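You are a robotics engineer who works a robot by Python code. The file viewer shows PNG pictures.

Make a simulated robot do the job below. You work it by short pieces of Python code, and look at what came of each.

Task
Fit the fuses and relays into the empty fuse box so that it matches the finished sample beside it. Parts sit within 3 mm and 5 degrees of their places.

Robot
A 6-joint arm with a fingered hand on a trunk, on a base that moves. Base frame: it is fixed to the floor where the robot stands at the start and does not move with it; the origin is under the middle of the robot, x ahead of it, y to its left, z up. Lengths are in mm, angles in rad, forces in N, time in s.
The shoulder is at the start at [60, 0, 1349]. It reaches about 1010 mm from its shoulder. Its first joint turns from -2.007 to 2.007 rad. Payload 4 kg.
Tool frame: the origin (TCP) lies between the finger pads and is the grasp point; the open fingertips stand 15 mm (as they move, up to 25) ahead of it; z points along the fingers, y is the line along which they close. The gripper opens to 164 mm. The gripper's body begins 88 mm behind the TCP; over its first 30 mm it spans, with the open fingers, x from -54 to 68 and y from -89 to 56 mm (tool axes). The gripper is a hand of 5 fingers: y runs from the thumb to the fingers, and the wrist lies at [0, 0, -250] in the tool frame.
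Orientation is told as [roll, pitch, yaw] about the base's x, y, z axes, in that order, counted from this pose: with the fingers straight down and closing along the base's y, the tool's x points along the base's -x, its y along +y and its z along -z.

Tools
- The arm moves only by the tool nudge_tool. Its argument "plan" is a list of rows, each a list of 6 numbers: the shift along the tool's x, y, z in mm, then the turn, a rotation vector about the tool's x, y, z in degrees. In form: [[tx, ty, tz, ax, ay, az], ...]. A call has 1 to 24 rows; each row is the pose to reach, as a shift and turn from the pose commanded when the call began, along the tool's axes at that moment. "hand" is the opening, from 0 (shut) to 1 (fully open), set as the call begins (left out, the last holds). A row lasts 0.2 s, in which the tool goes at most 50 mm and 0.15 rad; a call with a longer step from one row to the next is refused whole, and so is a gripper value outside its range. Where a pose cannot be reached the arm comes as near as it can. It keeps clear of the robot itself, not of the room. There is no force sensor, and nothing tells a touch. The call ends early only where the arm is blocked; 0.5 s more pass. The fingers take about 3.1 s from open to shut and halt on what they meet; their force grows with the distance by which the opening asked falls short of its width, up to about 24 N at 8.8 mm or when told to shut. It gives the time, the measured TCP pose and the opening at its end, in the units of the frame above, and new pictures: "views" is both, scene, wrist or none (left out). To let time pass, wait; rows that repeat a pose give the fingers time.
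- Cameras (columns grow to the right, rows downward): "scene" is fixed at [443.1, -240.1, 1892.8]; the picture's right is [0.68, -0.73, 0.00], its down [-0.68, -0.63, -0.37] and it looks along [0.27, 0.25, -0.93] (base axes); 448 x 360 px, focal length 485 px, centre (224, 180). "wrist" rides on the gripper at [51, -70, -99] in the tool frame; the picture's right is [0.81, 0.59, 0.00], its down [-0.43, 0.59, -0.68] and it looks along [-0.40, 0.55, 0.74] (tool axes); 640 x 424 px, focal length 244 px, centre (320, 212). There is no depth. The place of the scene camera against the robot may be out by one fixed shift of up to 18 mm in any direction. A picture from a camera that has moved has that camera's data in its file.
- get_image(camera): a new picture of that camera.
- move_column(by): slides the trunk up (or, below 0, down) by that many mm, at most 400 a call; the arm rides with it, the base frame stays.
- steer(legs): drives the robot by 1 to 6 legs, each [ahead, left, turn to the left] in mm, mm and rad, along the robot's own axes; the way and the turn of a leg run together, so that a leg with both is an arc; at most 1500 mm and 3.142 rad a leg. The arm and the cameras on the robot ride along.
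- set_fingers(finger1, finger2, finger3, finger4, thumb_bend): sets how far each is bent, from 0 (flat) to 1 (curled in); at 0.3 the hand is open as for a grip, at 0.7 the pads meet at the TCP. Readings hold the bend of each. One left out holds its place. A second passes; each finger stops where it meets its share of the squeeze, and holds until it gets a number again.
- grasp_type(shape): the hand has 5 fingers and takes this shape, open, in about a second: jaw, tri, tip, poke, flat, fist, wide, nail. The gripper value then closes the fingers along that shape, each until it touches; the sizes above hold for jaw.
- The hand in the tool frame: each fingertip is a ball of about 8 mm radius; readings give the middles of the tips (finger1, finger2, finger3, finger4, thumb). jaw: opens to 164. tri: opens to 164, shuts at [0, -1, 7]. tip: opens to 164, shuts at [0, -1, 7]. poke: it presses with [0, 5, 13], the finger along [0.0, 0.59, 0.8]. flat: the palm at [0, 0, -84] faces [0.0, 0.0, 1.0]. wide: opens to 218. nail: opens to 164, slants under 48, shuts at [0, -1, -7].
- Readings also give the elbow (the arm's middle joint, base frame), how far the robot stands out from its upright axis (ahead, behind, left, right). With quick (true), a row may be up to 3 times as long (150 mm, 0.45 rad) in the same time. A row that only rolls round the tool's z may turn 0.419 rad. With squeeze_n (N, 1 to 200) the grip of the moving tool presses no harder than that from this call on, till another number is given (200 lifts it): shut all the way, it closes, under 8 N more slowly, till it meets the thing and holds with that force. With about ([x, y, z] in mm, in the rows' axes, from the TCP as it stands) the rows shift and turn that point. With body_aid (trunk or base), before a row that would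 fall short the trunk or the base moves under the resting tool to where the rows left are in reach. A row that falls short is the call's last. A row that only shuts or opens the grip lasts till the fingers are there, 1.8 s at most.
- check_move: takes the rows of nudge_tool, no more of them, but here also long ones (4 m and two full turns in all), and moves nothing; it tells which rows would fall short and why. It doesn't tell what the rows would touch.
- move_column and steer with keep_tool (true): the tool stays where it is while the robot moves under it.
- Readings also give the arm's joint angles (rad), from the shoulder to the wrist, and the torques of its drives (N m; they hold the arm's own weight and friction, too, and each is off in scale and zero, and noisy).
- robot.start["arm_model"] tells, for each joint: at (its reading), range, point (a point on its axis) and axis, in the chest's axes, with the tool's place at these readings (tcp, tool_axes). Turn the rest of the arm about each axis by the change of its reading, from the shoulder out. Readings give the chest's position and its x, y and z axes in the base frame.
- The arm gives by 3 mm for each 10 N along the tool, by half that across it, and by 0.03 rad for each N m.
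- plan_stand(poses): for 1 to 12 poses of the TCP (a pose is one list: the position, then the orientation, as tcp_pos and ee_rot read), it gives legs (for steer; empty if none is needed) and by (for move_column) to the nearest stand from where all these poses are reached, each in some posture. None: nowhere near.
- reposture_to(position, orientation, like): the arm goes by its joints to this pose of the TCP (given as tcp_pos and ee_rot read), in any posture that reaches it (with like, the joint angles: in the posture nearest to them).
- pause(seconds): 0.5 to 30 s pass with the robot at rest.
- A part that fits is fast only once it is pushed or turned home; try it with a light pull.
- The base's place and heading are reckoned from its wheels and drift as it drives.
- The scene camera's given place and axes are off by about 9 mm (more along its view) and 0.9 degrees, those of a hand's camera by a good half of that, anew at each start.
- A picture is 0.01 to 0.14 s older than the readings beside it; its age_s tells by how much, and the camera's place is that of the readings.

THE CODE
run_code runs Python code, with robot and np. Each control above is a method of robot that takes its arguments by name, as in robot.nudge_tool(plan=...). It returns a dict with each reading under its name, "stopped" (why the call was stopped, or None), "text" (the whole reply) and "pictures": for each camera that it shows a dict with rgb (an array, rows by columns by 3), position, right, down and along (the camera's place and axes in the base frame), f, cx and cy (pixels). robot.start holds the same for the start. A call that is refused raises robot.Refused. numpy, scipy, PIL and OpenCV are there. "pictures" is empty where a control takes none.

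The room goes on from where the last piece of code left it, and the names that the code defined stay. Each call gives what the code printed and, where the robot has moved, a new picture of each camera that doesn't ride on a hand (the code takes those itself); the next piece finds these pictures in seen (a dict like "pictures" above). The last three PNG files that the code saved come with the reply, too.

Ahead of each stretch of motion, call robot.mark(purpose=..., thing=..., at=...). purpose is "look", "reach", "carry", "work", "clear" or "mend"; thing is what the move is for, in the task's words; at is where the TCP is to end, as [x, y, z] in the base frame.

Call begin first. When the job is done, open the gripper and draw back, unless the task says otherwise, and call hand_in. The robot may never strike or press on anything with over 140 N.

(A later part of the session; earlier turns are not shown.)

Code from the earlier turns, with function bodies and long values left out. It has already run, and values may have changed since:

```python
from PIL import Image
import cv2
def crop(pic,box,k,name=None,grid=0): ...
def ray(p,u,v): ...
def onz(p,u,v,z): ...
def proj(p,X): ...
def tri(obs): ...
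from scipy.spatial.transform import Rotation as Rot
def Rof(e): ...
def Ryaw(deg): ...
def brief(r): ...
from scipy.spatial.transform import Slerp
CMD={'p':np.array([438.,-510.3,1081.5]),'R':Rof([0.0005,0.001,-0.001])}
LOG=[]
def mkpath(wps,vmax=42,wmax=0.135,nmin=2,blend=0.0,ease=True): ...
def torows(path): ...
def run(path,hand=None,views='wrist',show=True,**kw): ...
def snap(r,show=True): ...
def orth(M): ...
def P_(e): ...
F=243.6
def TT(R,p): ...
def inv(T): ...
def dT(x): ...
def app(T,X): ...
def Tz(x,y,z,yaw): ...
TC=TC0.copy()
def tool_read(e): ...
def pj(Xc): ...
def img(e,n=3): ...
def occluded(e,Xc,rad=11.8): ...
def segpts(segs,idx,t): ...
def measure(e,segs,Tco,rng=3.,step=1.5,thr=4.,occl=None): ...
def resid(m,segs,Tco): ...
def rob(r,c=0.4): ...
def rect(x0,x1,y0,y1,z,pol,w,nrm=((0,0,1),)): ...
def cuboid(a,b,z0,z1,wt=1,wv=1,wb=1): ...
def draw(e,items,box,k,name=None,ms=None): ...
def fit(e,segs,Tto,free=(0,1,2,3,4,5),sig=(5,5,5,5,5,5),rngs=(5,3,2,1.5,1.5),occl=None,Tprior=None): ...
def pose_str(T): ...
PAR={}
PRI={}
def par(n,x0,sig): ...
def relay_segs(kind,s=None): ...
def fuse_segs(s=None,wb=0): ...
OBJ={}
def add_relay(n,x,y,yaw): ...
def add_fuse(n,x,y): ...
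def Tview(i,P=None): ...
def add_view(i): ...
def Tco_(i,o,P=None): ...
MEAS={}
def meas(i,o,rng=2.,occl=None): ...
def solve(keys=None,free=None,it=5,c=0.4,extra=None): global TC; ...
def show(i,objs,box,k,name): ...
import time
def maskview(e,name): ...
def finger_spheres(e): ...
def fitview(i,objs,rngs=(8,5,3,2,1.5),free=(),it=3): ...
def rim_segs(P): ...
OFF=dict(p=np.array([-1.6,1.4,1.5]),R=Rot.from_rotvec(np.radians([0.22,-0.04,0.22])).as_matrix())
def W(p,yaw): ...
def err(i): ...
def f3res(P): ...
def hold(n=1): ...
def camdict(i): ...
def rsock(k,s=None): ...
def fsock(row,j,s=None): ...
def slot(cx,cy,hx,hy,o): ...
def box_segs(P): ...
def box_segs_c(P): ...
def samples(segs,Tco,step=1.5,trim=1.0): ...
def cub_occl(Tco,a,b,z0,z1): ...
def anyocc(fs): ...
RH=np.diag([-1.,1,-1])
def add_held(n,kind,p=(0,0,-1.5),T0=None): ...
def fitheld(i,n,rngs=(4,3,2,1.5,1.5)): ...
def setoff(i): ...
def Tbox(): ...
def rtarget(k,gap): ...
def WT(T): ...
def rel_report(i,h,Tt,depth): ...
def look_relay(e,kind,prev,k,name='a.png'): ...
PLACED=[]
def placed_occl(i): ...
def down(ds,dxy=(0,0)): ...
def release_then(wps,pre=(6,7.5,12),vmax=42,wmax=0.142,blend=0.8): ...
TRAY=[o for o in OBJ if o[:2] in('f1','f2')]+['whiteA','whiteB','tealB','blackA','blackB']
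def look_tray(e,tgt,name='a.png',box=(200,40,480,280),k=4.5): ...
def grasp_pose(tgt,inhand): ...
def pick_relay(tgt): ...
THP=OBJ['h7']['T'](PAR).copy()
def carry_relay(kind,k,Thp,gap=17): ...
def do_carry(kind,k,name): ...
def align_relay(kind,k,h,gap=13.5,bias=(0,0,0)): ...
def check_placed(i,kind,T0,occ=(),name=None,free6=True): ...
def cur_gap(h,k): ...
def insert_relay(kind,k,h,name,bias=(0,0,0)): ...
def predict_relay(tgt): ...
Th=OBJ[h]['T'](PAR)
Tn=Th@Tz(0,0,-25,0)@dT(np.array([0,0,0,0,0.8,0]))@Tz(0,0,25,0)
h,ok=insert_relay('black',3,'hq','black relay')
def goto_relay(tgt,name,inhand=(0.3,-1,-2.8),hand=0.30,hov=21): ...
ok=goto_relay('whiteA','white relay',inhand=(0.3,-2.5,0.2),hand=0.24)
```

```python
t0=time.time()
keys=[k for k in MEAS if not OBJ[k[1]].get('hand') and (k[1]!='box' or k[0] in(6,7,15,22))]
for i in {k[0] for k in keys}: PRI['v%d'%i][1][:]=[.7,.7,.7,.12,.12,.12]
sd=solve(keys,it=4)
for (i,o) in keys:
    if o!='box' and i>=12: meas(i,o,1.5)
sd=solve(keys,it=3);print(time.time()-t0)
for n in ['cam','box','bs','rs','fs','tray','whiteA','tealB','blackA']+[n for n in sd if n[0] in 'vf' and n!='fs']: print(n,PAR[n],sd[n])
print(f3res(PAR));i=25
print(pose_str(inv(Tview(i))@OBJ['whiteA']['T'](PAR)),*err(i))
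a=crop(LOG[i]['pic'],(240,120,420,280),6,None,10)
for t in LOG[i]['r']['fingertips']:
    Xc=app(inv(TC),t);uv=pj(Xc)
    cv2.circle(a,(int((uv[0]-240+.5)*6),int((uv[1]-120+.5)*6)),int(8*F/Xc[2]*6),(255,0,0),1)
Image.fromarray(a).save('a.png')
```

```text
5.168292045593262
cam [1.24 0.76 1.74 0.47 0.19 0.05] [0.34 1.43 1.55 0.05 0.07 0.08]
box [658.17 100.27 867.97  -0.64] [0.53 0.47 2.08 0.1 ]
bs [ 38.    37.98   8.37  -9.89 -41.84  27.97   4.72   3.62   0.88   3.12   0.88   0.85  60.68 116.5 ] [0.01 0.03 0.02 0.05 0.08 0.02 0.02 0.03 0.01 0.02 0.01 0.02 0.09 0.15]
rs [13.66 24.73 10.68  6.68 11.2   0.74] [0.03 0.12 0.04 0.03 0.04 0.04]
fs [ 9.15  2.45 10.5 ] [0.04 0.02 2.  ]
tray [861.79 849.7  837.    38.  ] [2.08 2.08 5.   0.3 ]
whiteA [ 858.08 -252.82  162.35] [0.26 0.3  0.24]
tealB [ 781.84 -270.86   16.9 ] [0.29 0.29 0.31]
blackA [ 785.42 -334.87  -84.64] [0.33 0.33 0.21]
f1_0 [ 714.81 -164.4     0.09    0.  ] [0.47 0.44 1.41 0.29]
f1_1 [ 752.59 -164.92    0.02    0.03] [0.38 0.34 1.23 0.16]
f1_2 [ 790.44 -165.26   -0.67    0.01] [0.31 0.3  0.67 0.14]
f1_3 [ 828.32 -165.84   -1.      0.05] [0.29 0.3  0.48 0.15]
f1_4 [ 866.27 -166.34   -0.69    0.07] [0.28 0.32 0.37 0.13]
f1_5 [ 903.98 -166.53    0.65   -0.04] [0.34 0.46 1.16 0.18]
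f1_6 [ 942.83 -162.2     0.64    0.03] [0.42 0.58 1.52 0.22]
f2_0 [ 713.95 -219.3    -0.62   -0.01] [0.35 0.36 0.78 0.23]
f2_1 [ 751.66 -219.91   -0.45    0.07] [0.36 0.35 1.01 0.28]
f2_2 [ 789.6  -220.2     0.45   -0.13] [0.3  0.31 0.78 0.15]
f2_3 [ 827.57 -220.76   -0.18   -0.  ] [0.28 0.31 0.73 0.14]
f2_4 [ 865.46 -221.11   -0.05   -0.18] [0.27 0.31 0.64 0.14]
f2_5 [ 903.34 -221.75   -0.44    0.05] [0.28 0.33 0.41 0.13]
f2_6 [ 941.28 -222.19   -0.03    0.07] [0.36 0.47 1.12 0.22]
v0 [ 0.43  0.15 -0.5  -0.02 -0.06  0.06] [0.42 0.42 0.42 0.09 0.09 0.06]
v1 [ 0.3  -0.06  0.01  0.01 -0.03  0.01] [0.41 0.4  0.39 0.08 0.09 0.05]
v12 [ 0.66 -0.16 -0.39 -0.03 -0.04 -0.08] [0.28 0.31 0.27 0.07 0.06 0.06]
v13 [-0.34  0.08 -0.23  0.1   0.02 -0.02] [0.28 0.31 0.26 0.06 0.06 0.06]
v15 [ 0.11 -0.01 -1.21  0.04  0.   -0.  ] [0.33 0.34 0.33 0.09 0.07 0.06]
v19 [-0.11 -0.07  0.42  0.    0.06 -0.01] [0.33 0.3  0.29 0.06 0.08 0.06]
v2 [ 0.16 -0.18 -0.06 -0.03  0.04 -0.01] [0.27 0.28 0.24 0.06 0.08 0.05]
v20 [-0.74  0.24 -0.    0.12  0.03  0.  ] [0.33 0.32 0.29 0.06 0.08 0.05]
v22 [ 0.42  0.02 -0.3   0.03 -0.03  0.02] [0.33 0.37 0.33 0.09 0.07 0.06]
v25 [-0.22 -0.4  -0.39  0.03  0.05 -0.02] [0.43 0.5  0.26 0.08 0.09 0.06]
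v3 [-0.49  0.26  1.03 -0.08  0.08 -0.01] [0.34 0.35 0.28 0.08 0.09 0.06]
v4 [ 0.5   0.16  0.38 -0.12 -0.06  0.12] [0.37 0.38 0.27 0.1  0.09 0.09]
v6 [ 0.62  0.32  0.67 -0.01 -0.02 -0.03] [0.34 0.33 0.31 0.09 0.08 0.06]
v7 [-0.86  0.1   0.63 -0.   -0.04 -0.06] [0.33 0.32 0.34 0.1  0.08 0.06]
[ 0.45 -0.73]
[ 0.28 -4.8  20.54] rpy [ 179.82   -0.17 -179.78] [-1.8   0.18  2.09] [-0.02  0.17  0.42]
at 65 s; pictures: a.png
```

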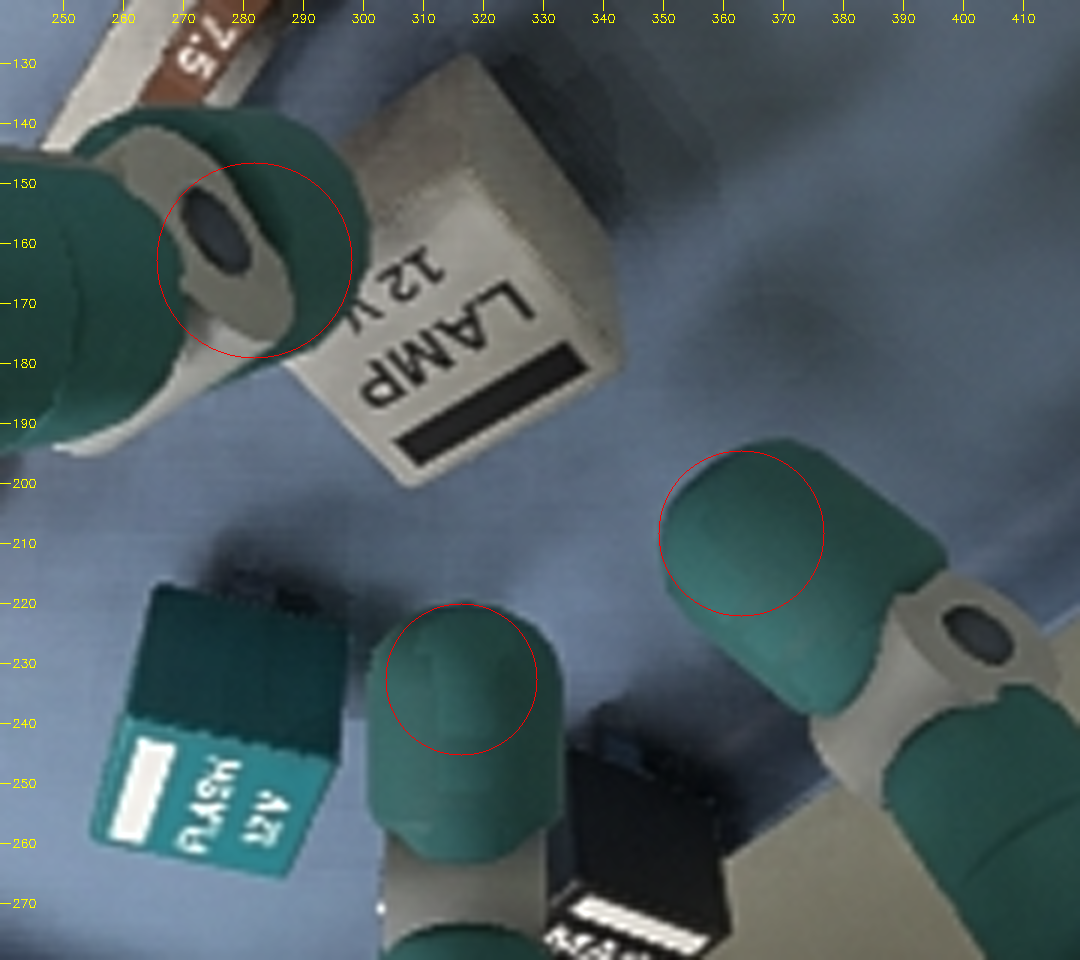

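```python
PAR['f1_6'][:]=[942.0,-167.3,-0.7,0]
for k in list(MEAS):
    if k[1]=='f1_6': MEAS.pop(k)
def pick_relay(tgt,inhand=(0.3,-1.0,-2.8)):
    setoff(LOG[-1]['i'])
    p,R=WT(grasp_pose(tgt,inhand));H=CMD['p'][2]-p[2]
    e=run([(p+[0,0,H*s],R) for s in (0.8,0.45,0.15,0)],show=False)
    look_tray(e,tgt,name=None)
    D=inv(Tview(e['i']))@OBJ[tgt]['T'](PAR)
    m=MEAS[(e['i'],tgt)];q=np.median(np.abs(resid(m,OBJ[tgt]['segs'](PAR),Tco_(e['i'],tgt))/m['w']))
    if np.abs(D[:3,3]-inhand).max()>2.5 or q>0.55:
        print('NOT GRIPPING');show(e['i'],TRAY,(240,110,420,290),6,'a.png');return False
    e=run(hold(1),hand=0.0);TRAY.remove(tgt)
    crop(e['pic'],(240,90,420,270),5,'a.png',10)
    return 26<e['r']['gripper_width']<32
print(pick_relay('whiteA',(0.3,-3.2,0.4)))
```

```text
fits {'f1_2': (39, 0.4), 'f2_3': (12, 0.44), 'f1_3': (77, 0.37), 'f2_4': (20, 0.43), 'f1_4': (93, 0.29), 'f2_5': (85, 0.42), 'f2_6': (6, 0.35), 'whiteA': (245, 0.15), 'tealB': (147, 0.16), 'blackA': (120, 0.28)}
  v [-0.6  -1.1  -1.14  0.09 -0.14  0.09] arm err [-2.4  -0.13  2.75] [0.24 0.12 0.08]
  target in tool [ 0.76 -3.68  1.08] rpy [-179.74   -0.04  179.66]
#27 cmd [ 858.62 -255.95  860.1 ]
t 67.4 stop None tcp [856.0, -257.9, 862.6] rot [-0.005, 0.001, 2.827] w 28.8
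  tips [[101.4, -32.9, -2.1], [8.7, 17.4, 5.3], [-9.4, 16.4, 4.8], [-101.0, -32.7, -0.6], [0.1, -21.0, 6.3]] bend [0.15, 0.65, 0.65, 0.16, 0.63]
  q [0.185, 0.984, 0.0, 1.37, 0.007, 0.784, 1.695] tau [1.17, -25.4, -2.37, -7.97, 0.12, 0.04, 0.05] chest [177.4, -141.8, 1208.1] base [173.7, -143.3, 0.002]
True
at 67 s; pictures: scene, a.png
```

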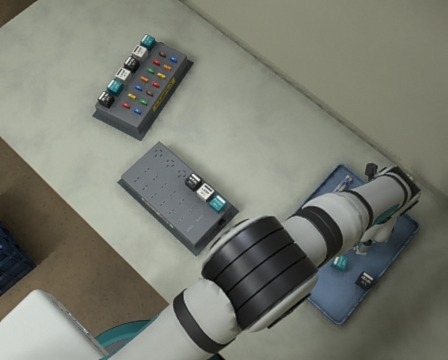

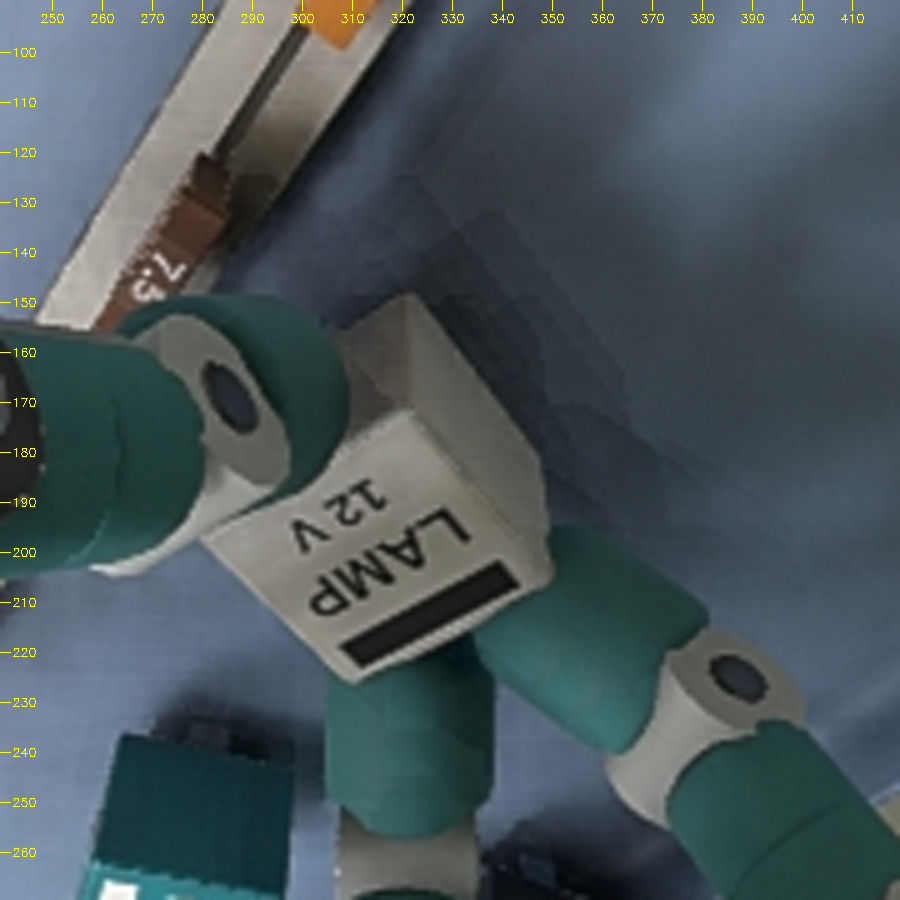

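```python
def predict_relay(kind,p):
    i=LOG[-1]['i'];add_view(i);add_held('hp',kind,p=p);print(fitheld(i,'hp',(6,4,3,2,1.5)));MEAS.pop((i,'hp'))
    T=OBJ['hp']['T'](PAR);print('at grip',pose_str(T))
    THP[:3,3]=T[:3,3]+[0.2,-1.5,-0.3];THP[:3,:3]=RH@Rot.from_euler('xz',[2.0,-0.6],degrees=True).as_matrix()
predict_relay('white',(0.8,-2.5,0.5))
h=do_carry('white',2,'white relay')
```

```text
[0.21 0.29 0.4  0.55 0.4  0.39]
at grip [ 0.68 -2.1  -0.13] rpy [-179.29   -0.56  179.92]
19
#28 cmd [701.67 117.65 906.01]
t 71.7 stop None tcp [699.0, 118.2, 909.0] rot [-0.035, 0.0, -1.573] w 28.9
  tips [[100.7, -32.1, 0.5], [10.7, 16.6, 5.1], [-10.3, 14.7, 6.0], [-88.8, -29.2, 4.9], [0.4, -22.1, 5.3]] bend [0.17, 0.65, 0.65, 0.27, 0.62]
  q [-0.499, 0.698, 0.0, 1.778, 0.031, 0.693, 0.48] tau [1.27, -22.0, -1.94, -6.99, 0.21, 0.08, 0.09] chest [177.9, -139.9, 1209.2] base [173.8, -143.3, 0.002]
  box fit n 1405 med 0.12 v [-0.01 -0.03 -1.22  0.   -0.09 -0.06]
  part vs seat: top [-1.08 -0.91 17.27] tips [-0.45 -1.68 17.28] rpy [-1.2  -1.   -0.49] | in hand [ 1.66 -3.86 -0.62] rpy [-179.13    0.99 -178.97] | arm err [-2.35  0.59  3.46] [-0.05  0.07  0.2 ]
at 72 s; pictures: scene, a.png
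```

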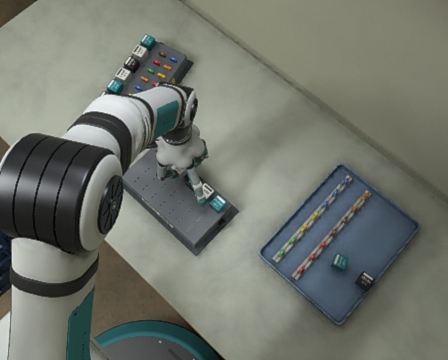

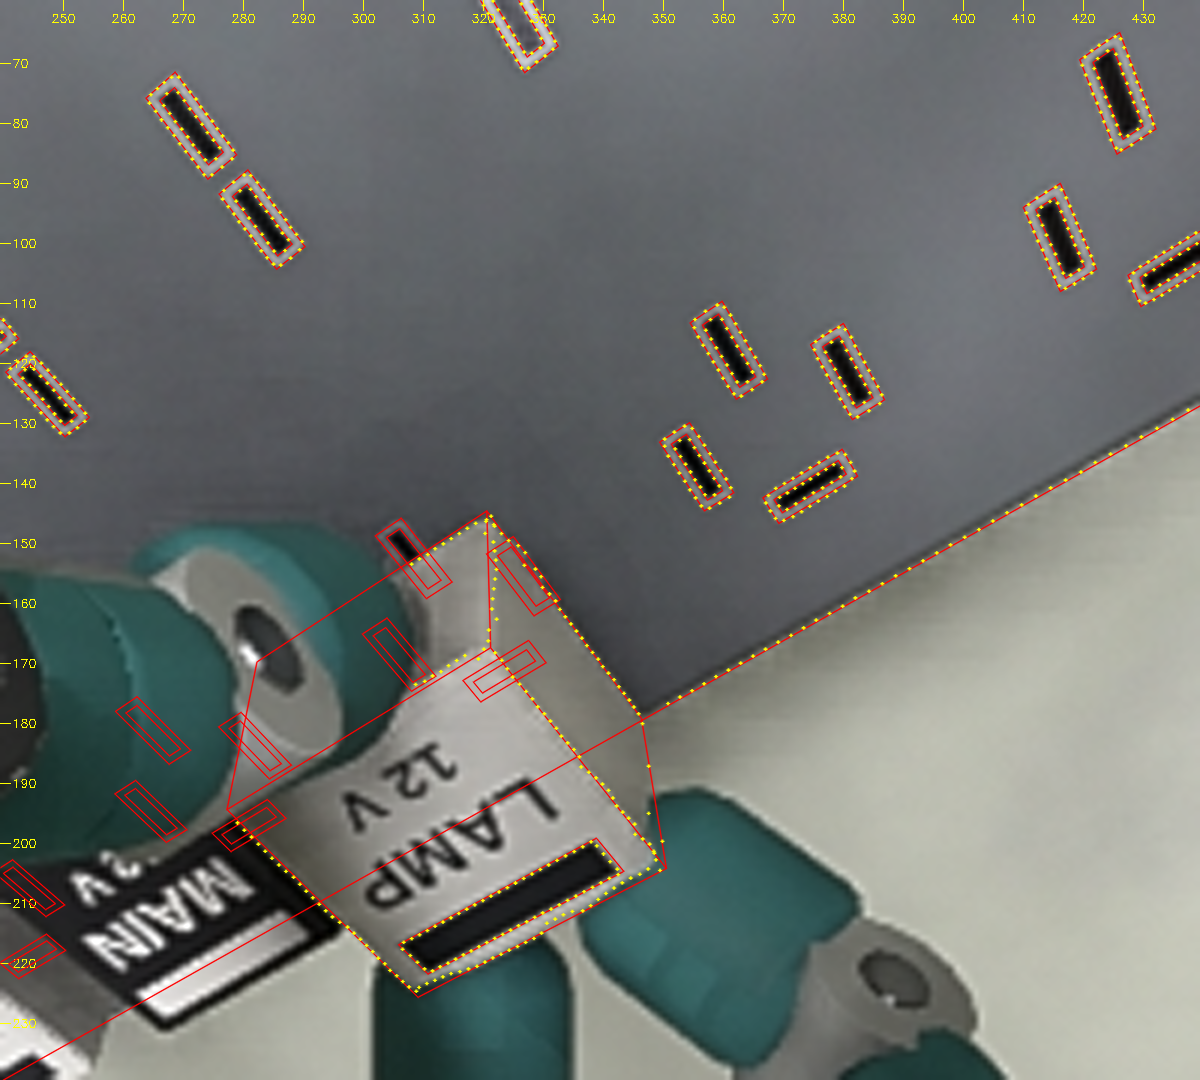

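```python
def debias(h,kind):
    B={'white':[-0.2,0.0,0,-0.5,-0.8,0],'teal':[-0.25,0.25,0,0.2,-0.8,-0.2],'black':[-0.2,0.1,0,0.3,-0.9,-0.1]}[kind]
    add_held('hq',kind,T0=OBJ[h]['T'](PAR)@inv(dT(np.array(B,float))));return 'hq'
h,ok=insert_relay('white',2,debias(h,'white'),'white relay');print(ok)
```

```text
box fit n 1439 med 0.11 v [-0.98 -0.07 -0.14 -0.03 -0.03  0.02]
  part vs seat: top [-0.45 -0.47  6.38] tips [ 0.02 -0.75  6.39] rpy [-0.46 -0.74  0.36] | in hand [ 1.66 -4.2  -1.01] rpy [-179.19    0.95 -179.31] | arm err [-2.48  0.86  6.96] [-0.03 -0.02  0.23]
#30 cmd [702.59 116.8  880.28]
t 73.8 stop None tcp [700.1, 118.4, 891.2] rot [-0.021, 0.007, -1.566] w 30.3
  tips [[100.7, -32.1, 0.5], [11.4, 15.2, 4.8], [-11.7, 15.0, 5.5], [-88.8, -29.2, 4.9], [0.4, -23.3, 5.8]] bend [0.17, 0.66, 0.66, 0.27, 0.62]
  q [-0.499, 0.735, 0.0, 1.775, 0.028, 0.648, 0.471] tau [-0.87, -12.32, -2.02, -4.06, 0.35, -0.35, 0.09] chest [175.2, -141.1, 1209.9] base [173.7, -143.3, 0.002]
  box fit n 1450 med 0.12 v [ 0.28  0.68 -0.25 -0.01  0.03 -0.1 ]
  part vs seat: top [-0.61 -0.32  0.5 ] tips [ 0.09 -0.8   0.51] rpy [-0.77 -1.12  0.22] | in hand [ 1.61 -4.48 -1.66] rpy [-179.51    1.39 -179.16] | arm err [-2.06  1.07 11.41] [ 0.03 -0.04  0.22]
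True
at 74 s; pictures: scene, a.png
```

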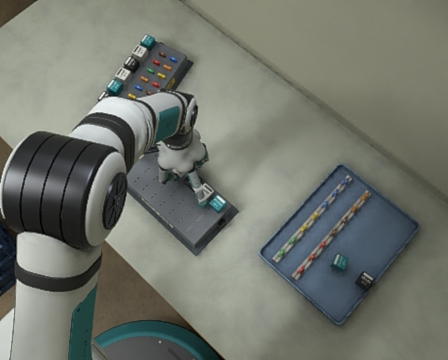

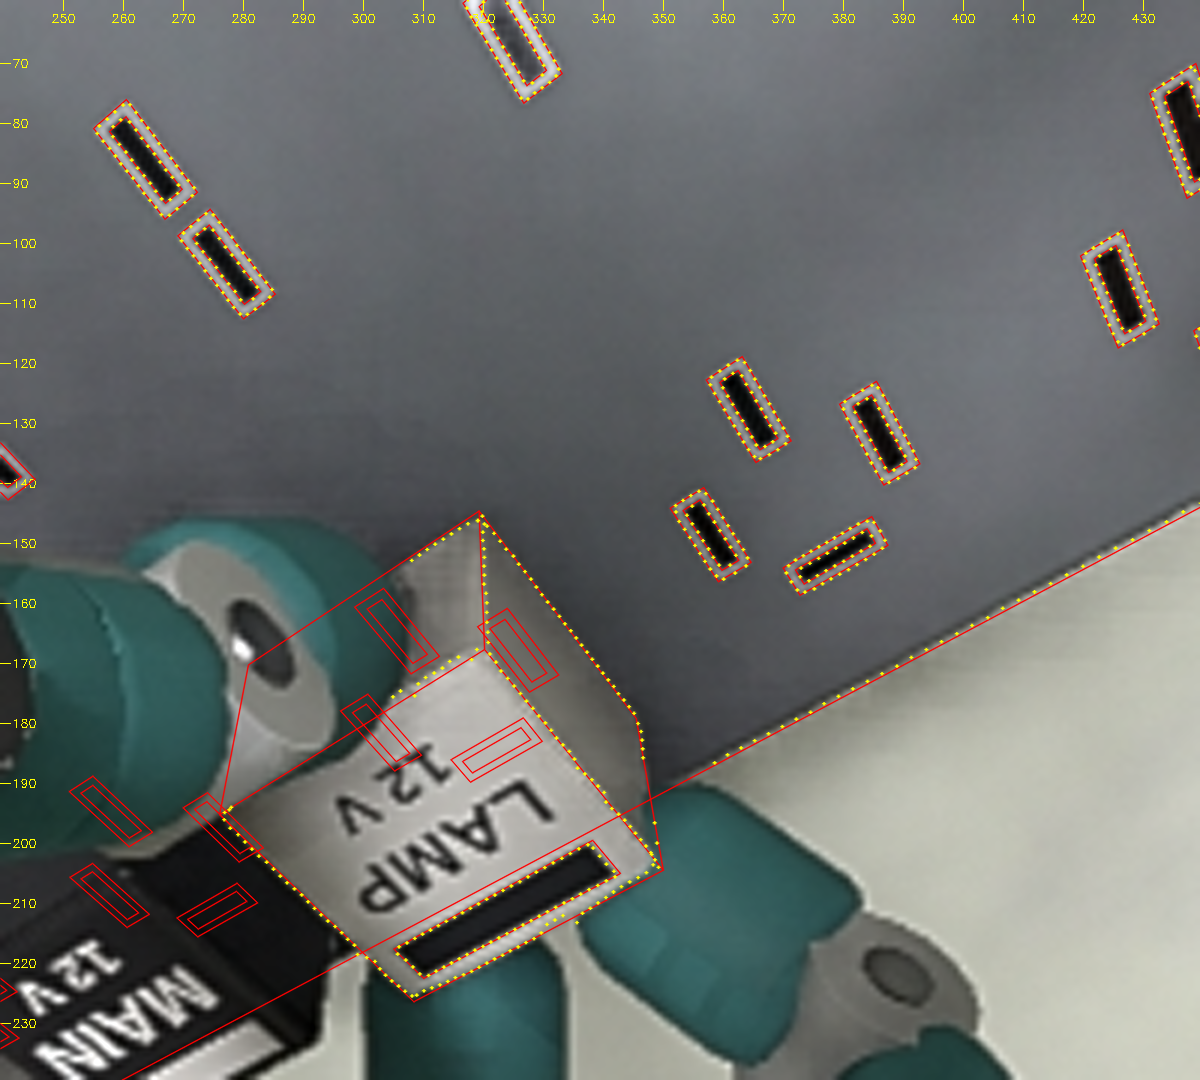

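```python
PLACED.append((Tz(*rsock(2)[:2],25,-90),15.5,15.5,-25))
ok=goto_relay('tealB','teal relay',inhand=(0.3,-1.5,-2.8),hand=0.28);print(ok)
if ok: print(pick_relay('tealB',(0.3,-1.5,-2.8)))
```

```text
21
#31 cmd [ 783.1  -271.53  880.39]
t 78.5 stop None tcp [781.8, -270.8, 883.4] rot [-0.001, 0.002, 0.29] w 47.2
  tips [[111.7, -35.8, -8.5], [17.7, 25.3, 6.2], [-18.3, 24.5, 6.5], [-108.8, -35.5, -6.9], [-0.2, -31.5, 6.1]] bend [0.0, 0.59, 0.59, 0.08, 0.58]
  q [0.232, 0.794, 0.0, 1.681, -0.003, 0.665, -2.091] tau [0.72, -21.86, -1.8, -8.01, 0.0, 0.01, -0.02] chest [176.6, -140.6, 1208.9] base [173.8, -143.3, 0.002]
  fits {'f2_0': (58, 0.26), 'f1_0': (12, 0.28), 'f1_1': (16, 0.23), 'f2_2': (23, 0.17), 'f1_2': (40, 0.27), 'f2_3': (45, 0.26), 'f2_4': (46, 0.26), 'f1_4': (39, 0.18), 'f1_5': (37, 0.17), 'f1_6': (6, 0.79), 'tealB': (212, 0.22), 'blackA': (315, 0.2)}
  v [-1.15  0.85 -0.24 -0.03  0.    0.08] arm err [-1.99  1.1   3.2 ] [-0.01  0.06  0.04]
  target in tool [-0.64 -0.59 21.8 ] rpy [-179.92    0.14  179.79]
True
  fits {'f2_0': (70, 0.34), 'f1_1': (39, 0.34), 'f2_2': (23, 0.25), 'f1_2': (48, 0.33), 'f2_3': (53, 0.25), 'f1_3': (10, 0.44), 'f2_4': (52, 0.26), 'f1_4': (43, 0.25), 'f1_5': (46, 0.27), 'tealB': (271, 0.23), 'blackA': (364, 0.2)}
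  v [-0.27  1.28 -0.59 -0.01  0.05  0.02] arm err [-2.33  2.04  2.17] [ 0.05 -0.03  0.14]
  target in tool [ 0.25 -2.49 -3.83] rpy [ 179.97   -0.1  -179.89]
#33 cmd [ 783.69 -270.43  855.78]
t 81.5 stop None tcp [779.5, -268.6, 858.3] rot [0.0, -0.002, 0.296] w 30.1
  tips [[101.9, -33.4, -2.2], [10.2, 17.4, 5.0], [-8.5, 16.7, 5.3], [-102.1, -32.7, -2.7], [0.2, -19.8, 4.6]] bend [0.16, 0.65, 0.65, 0.15, 0.63]
  q [0.23, 0.846, 0.0, 1.669, 0.003, 0.623, -2.1] tau [0.83, -23.26, -1.73, -7.25, 0.14, 0.11, 0.13] chest [176.7, -140.7, 1208.9] base [173.7, -143.3, 0.002]
True
at 82 s; pictures: scene, b.png, a.png
```

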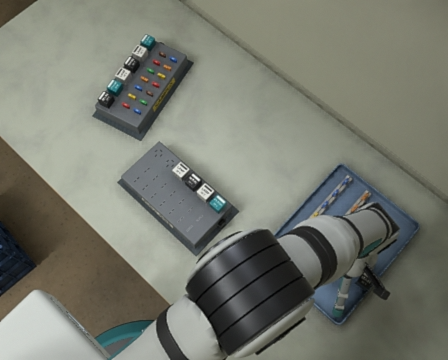

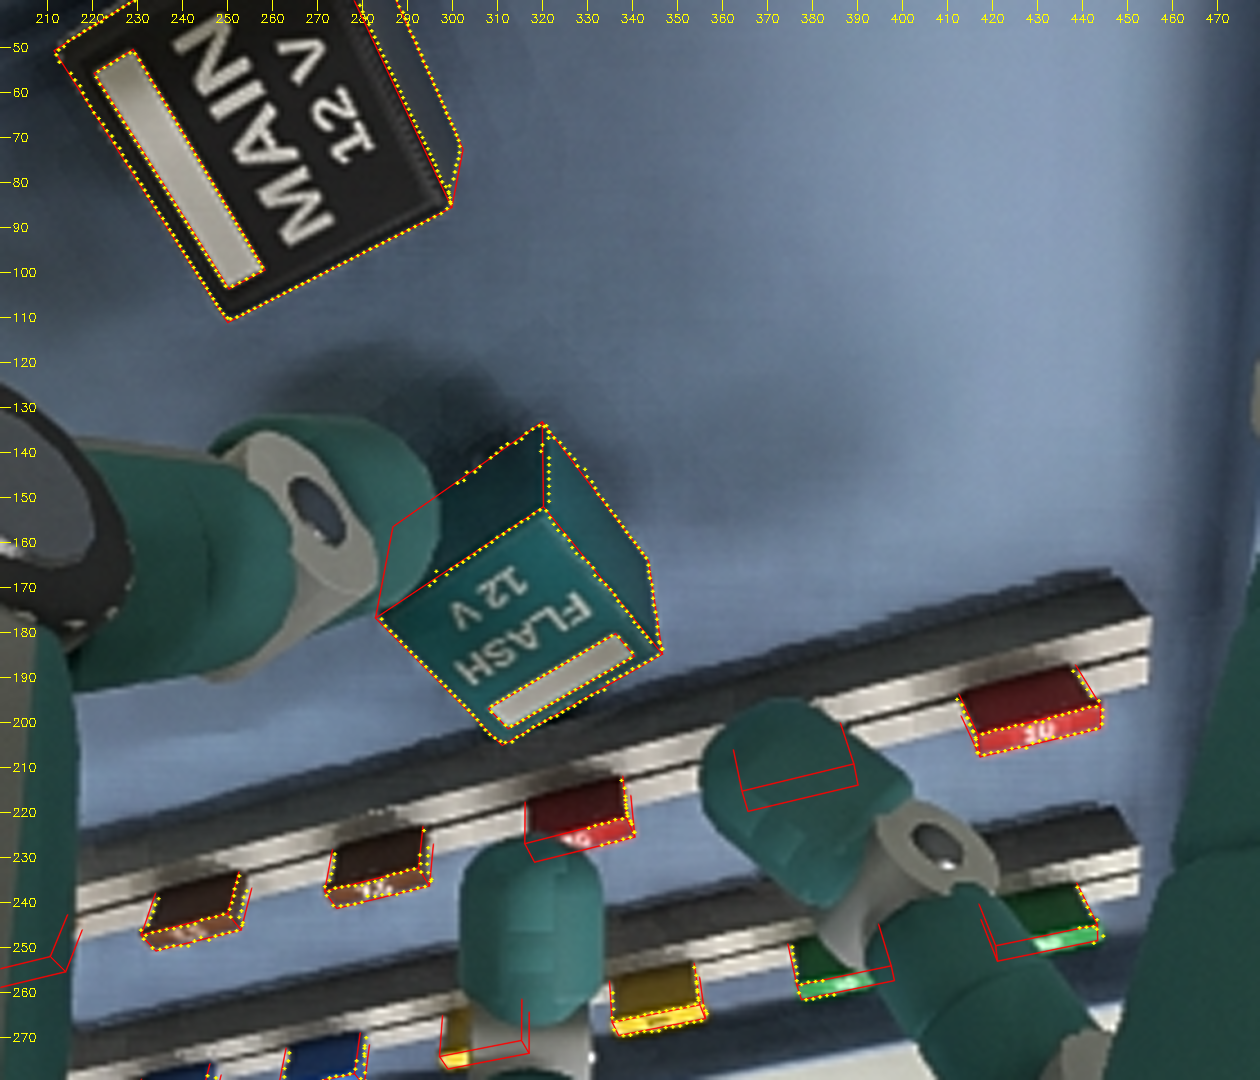

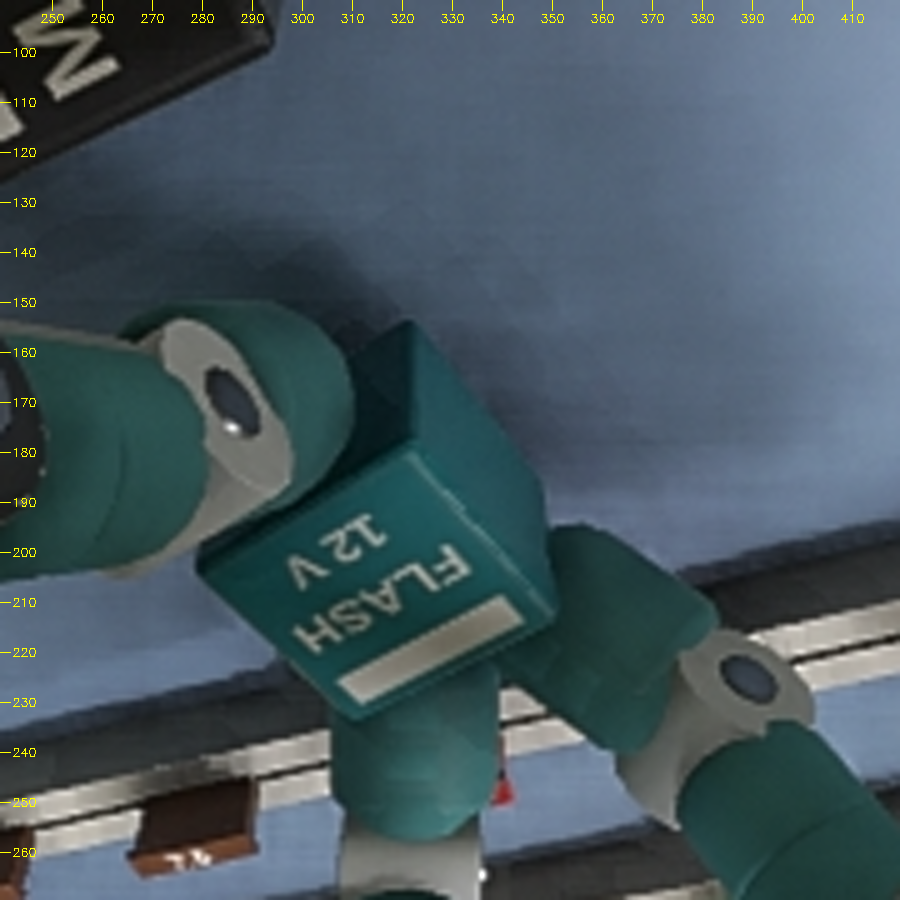

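```python
predict_relay('teal',(0.5,-1.5,-4))
h=do_carry('teal',1,'teal relay')
```

```text
[0.22 0.33 0.44 0.55 0.47 0.38]
at grip [ 0.16 -1.26 -4.53] rpy [-178.66   -0.53 -179.94]
19
#34 cmd [701.1  156.14 901.64]
t 85.8 stop None tcp [697.7, 157.8, 904.8] rot [-0.037, 0.007, -1.576] w 28.8
  tips [[94.9, -30.4, 2.4], [10.7, 16.1, 4.9], [-10.6, 15.7, 4.8], [-98.6, -32.0, 0.1], [0.0, -22.3, 5.9]] bend [0.21, 0.65, 0.65, 0.17, 0.63]
  q [-0.559, 0.742, 0.0, 1.707, 0.042, 0.717, 0.532] tau [0.99, -22.94, -1.94, -7.76, 0.16, 0.09, 0.07] chest [177.1, -139.1, 1209.2] base [173.8, -143.3, 0.002]
  box fit n 1233 med 0.15 v [ 0.39  0.72  0.37  0.02 -0.12 -0.15]
  part vs seat: top [-0.96 -1.34 17.33] tips [-0.67 -1.11 17.33] rpy [ 0.36 -0.46 -0.61] | in hand [ 0.54 -3.36 -4.78] rpy [-177.64    0.73 -178.9 ] | arm err [-2.42  1.11  3.77] [ 0.24 -0.01  0.17]
at 86 s; pictures: scene, a.png
```

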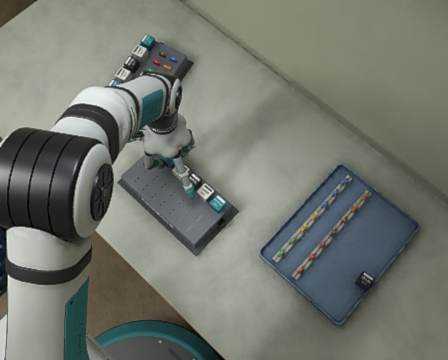

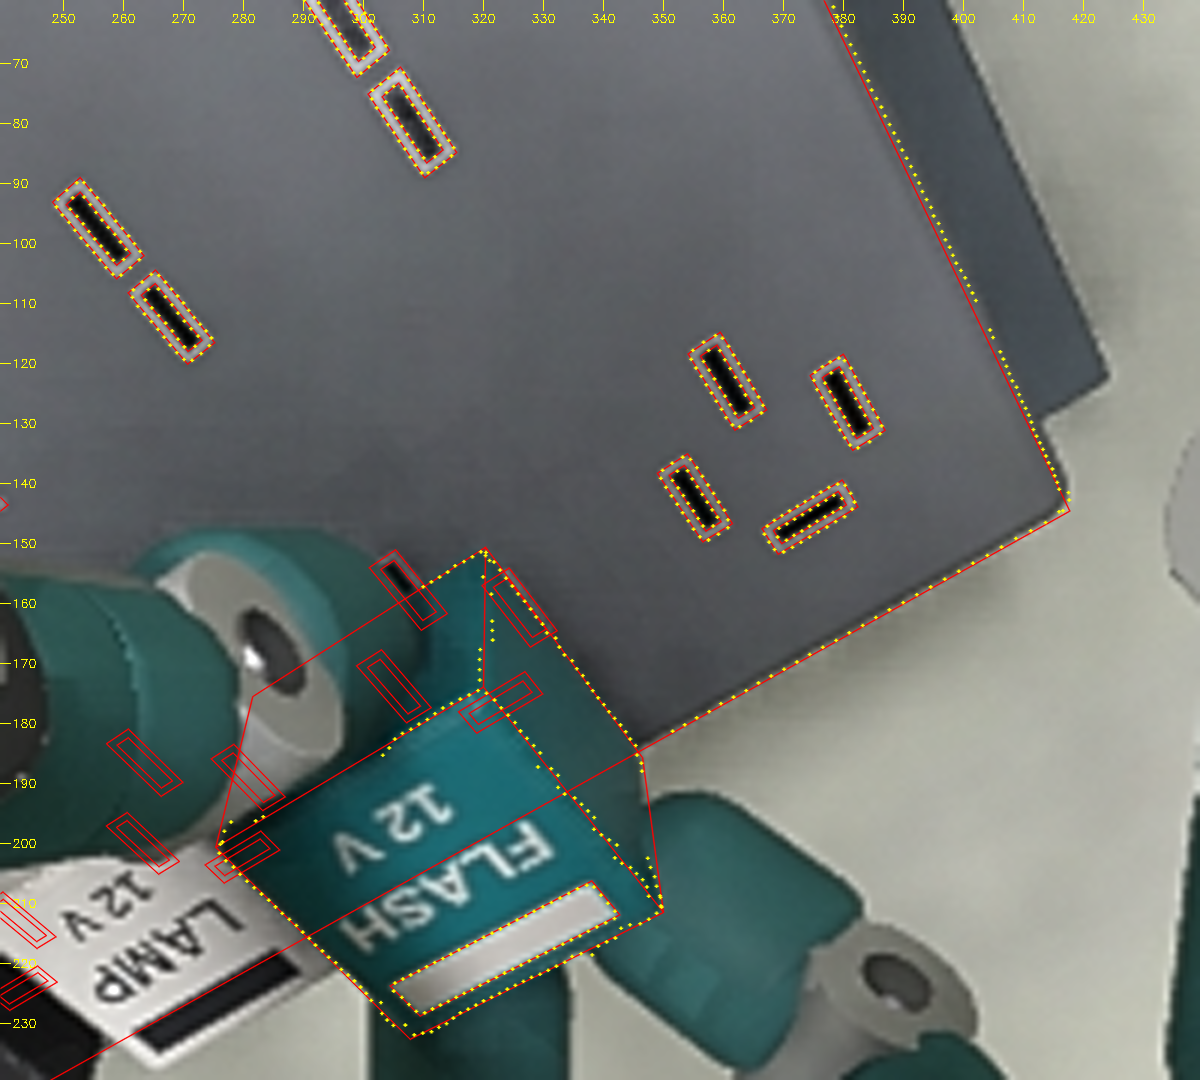

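```python
h,ok=insert_relay('teal',1,debias(h,'teal'),'teal relay');print(ok)
```

```text
box fit n 1323 med 0.14 v [-0.42  0.34  0.35 -0.01 -0.03  0.  ]
  part vs seat: top [-0.27  0.52  5.44] tips [0.33 0.71 5.44] rpy [ 0.31 -0.96 -0.29] | in hand [ 0.52 -3.43 -5.  ] rpy [-177.62    0.53 -178.72] | arm err [-2.08  1.13  6.49] [-0.12 -0.09  0.27]
#36 cmd [702.67 155.41 875.8 ]
t 88.1 stop None tcp [699.8, 156.7, 887.1] rot [-0.038, -0.003, -1.567] w 29.5
  tips [[94.9, -30.4, 2.4], [10.8, 14.3, 4.8], [-11.0, 14.8, 5.1], [-98.6, -32.0, 0.1], [0.0, -22.3, 5.9]] bend [0.2, 0.65, 0.65, 0.17, 0.62]
  q [-0.56, 0.792, 0.0, 1.677, 0.026, 0.703, 0.536] tau [1.04, -13.4, -2.39, -3.21, 0.07, -0.65, 0.1] chest [175.8, -140.1, 1209.7] base [173.7, -143.3, 0.002]
  box fit n 1357 med 0.15 v [ 0.83  1.13 -0.29 -0.    0.01 -0.09]
  part vs seat: top [-0.42  0.25  0.07] tips [0.22 0.53 0.08] rpy [ 0.44 -1.01 -0.34] | in hand [ 0.49 -4.21 -5.7 ] rpy [-177.4     0.63 -178.66] | arm err [-1.6   1.31 11.38] [-0.06 -0.01  0.28]
True
at 88 s; pictures: scene, a.png
```

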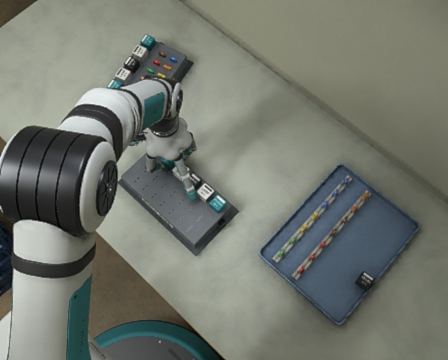

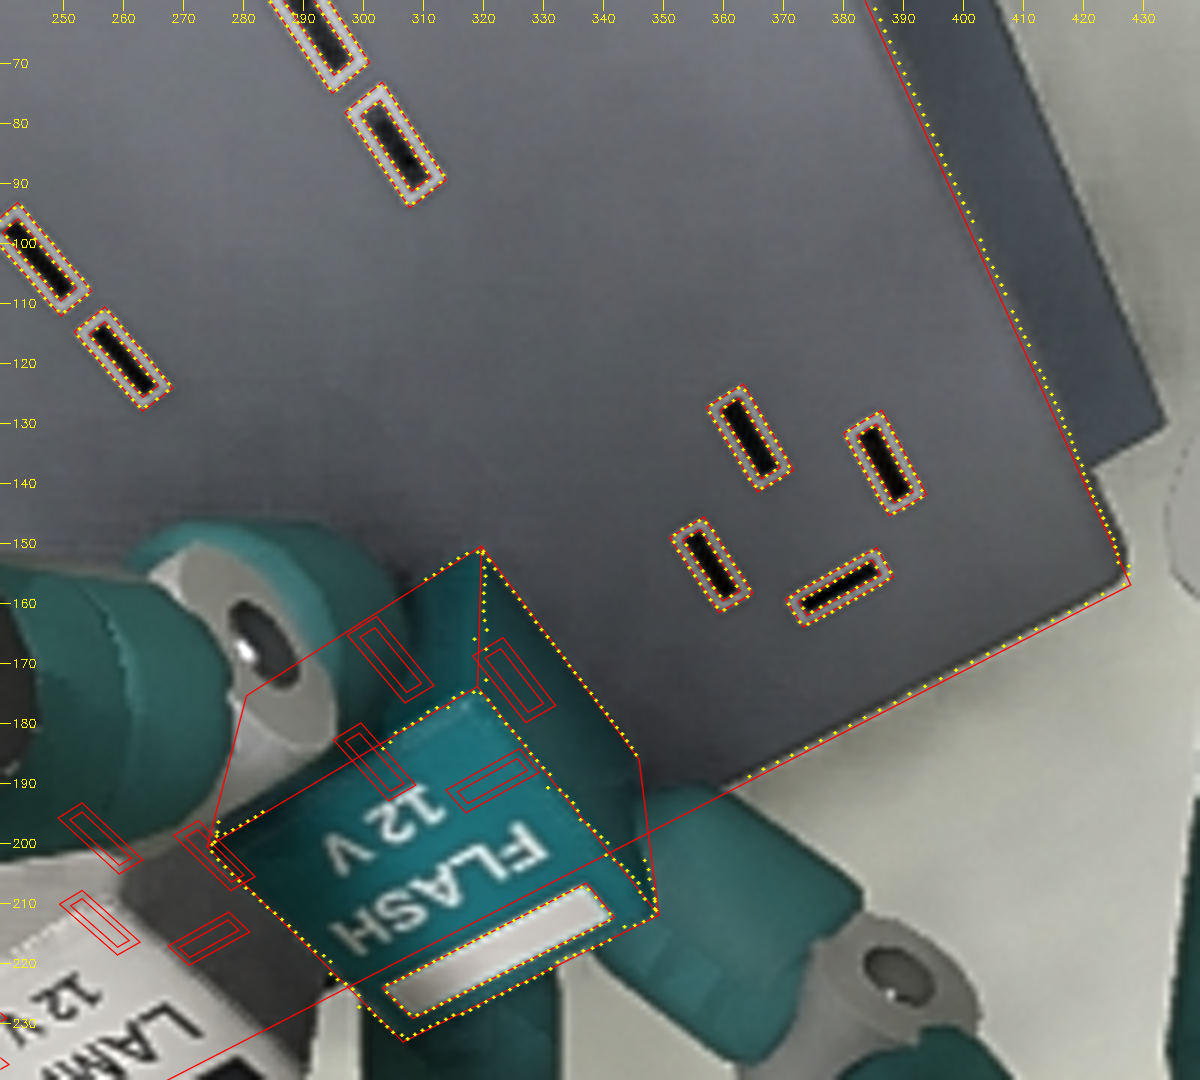

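```python
PLACED.append((Tz(*rsock(1)[:2],25,-90),15.5,15.5,-25))
ok=goto_relay('blackA','black relay',inhand=(0.3,-1.5,-2.3),hand=0.28);print(ok)
if ok: print(pick_relay('blackA',(0.3,-1.5,-2.3)))
```

```text
20
#37 cmd [ 788.34 -337.23  880.39]
t 93.2 stop None tcp [786.5, -334.6, 881.1] rot [-0.004, -0.002, -1.486] w 46.2
  tips [[112.6, -36.2, -11.1], [18.6, 24.6, 7.1], [-19.0, 25.3, 7.5], [-112.9, -36.9, -10.8], [-0.2, -30.4, 7.1]] bend [0.0, 0.59, 0.59, 0.0, 0.59]
  q [0.337, 0.846, 0.0, 1.585, -0.003, 0.71, -0.419] tau [0.29, -23.03, -2.25, -8.18, -0.01, 0.08, 0.15] chest [177.1, -141.8, 1208.8] base [173.7, -143.3, 0.002]
  fits {'f2_1': (17, 0.76), 'f2_2': (26, 0.64), 'blackA': (212, 0.33)}
  v [ 0.22 -0.15  0.29 -0.    0.06  0.02] arm err [-2.28  2.64  1.41] [ 0.01  0.14 -0.13]
  target in tool [-0.2  -0.6  20.01] rpy [-179.8    -0.07  179.62]
True
  fits {'blackA': (262, 0.44)}
  v [-0.19 -1.06 -0.37  0.02  0.04 -0.07] arm err [-2.44  1.8   2.41] [0.26 0.1  0.02]
  target in tool [ 1.14 -1.25 -1.29] rpy [ 179.93    0.25 -179.86]
#39 cmd [ 789.22 -337.67  858.08]
t 95.9 stop None tcp [786.8, -334.7, 860.6] rot [0.001, 0.003, -1.477] w 28.3
  tips [[104.6, -34.2, -4.3], [7.6, 16.4, 5.0], [-8.4, 16.8, 4.8], [-105.2, -34.2, -4.6], [0.1, -20.7, 6.4]] bend [0.14, 0.66, 0.66, 0.13, 0.63]
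  q [0.34, 0.89, 0.0, 1.571, 0.007, 0.679, -0.442] tau [0.75, -23.71, -2.04, -8.25, 0.18, 0.07, 0.03] chest [177.2, -141.8, 1208.8] base [173.7, -143.3, 0.002]
True
at 96 s; pictures: scene, b.png, a.png
```

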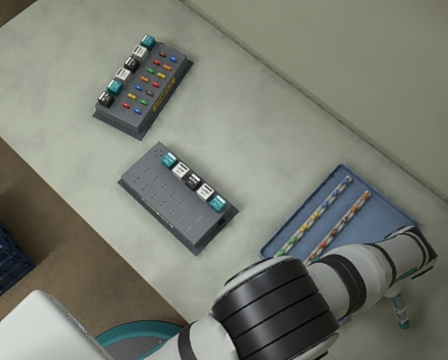

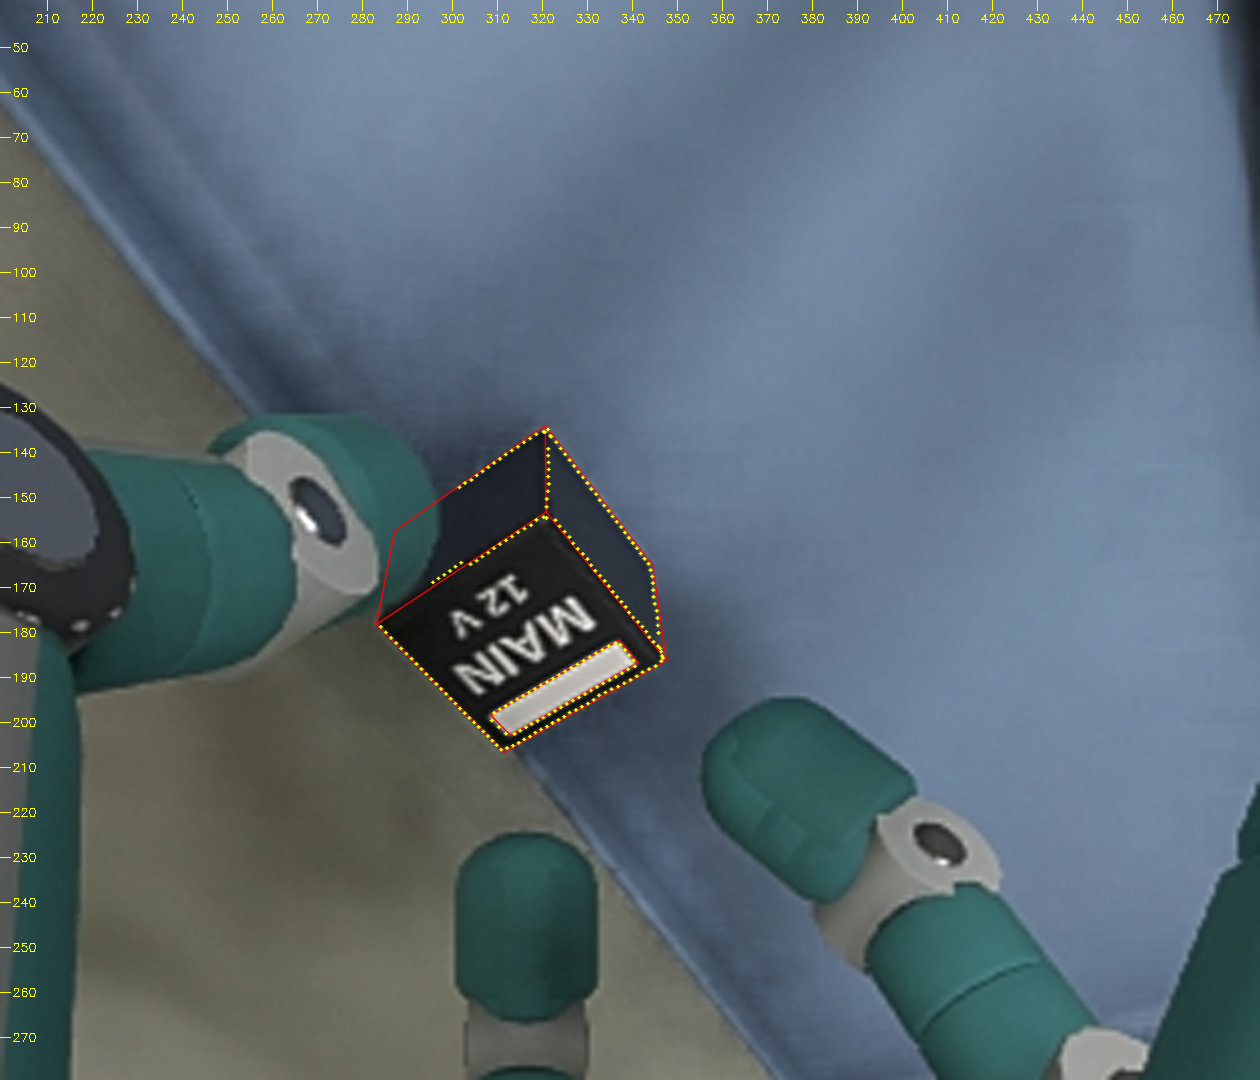

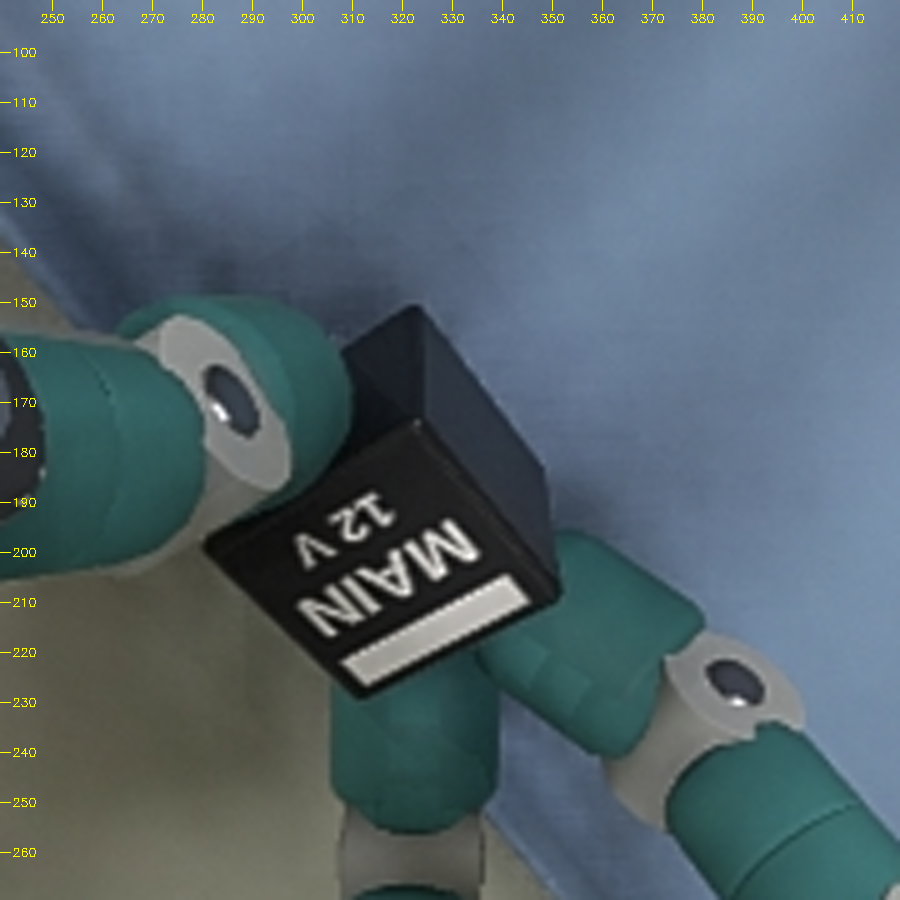

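```python
predict_relay('black',(1,-1.5,-2))
THP[:3,3]+=[0.3,-0.8,0]
h=do_carry('black',0,'black relay')
crop(LOG[-1]['pic'],(0,0,640,424),2,'b.png',40);
```

```text
[0.19 0.28 0.38 0.57 0.37 0.35]
at grip [ 1.82 -1.91 -2.76] rpy [-178.83    1.22 -178.53]
19
#40 cmd [703.04 192.15 903.36]
t 100.8 stop None tcp [698.8, 194.1, 906.7] rot [-0.034, 0.004, -1.573] w 28.0
  tips [[88.2, -29.3, 5.0], [11.4, 14.0, 5.9], [-10.4, 14.8, 5.7], [-89.1, -29.5, 5.1], [-0.4, -22.4, 6.0]] bend [0.27, 0.65, 0.66, 0.27, 0.62]
  q [-0.613, 0.78, 0.0, 1.627, 0.037, 0.757, 0.59] tau [1.07, -23.04, -1.91, -7.66, 0.1, 0.26, 0.16] chest [176.0, -138.6, 1209.5] base [173.7, -143.3, 0.002]
  box fit n 932 med 0.17 v [ 0.66 -0.48  0.34 -0.01 -0.05 -0.14]
  part vs seat: top [-0.5  -1.24 16.87] tips [ 0.21 -1.33 16.88] rpy [-0.13 -1.13 -0.51] | in hand [ 1.94 -3.76 -2.34] rpy [-178.3     1.3  -178.88] | arm err [-3.35  1.21  4.  ] [ 0.13 -0.17  0.27]
at 101 s; pictures: scene, a.png, b.png
```

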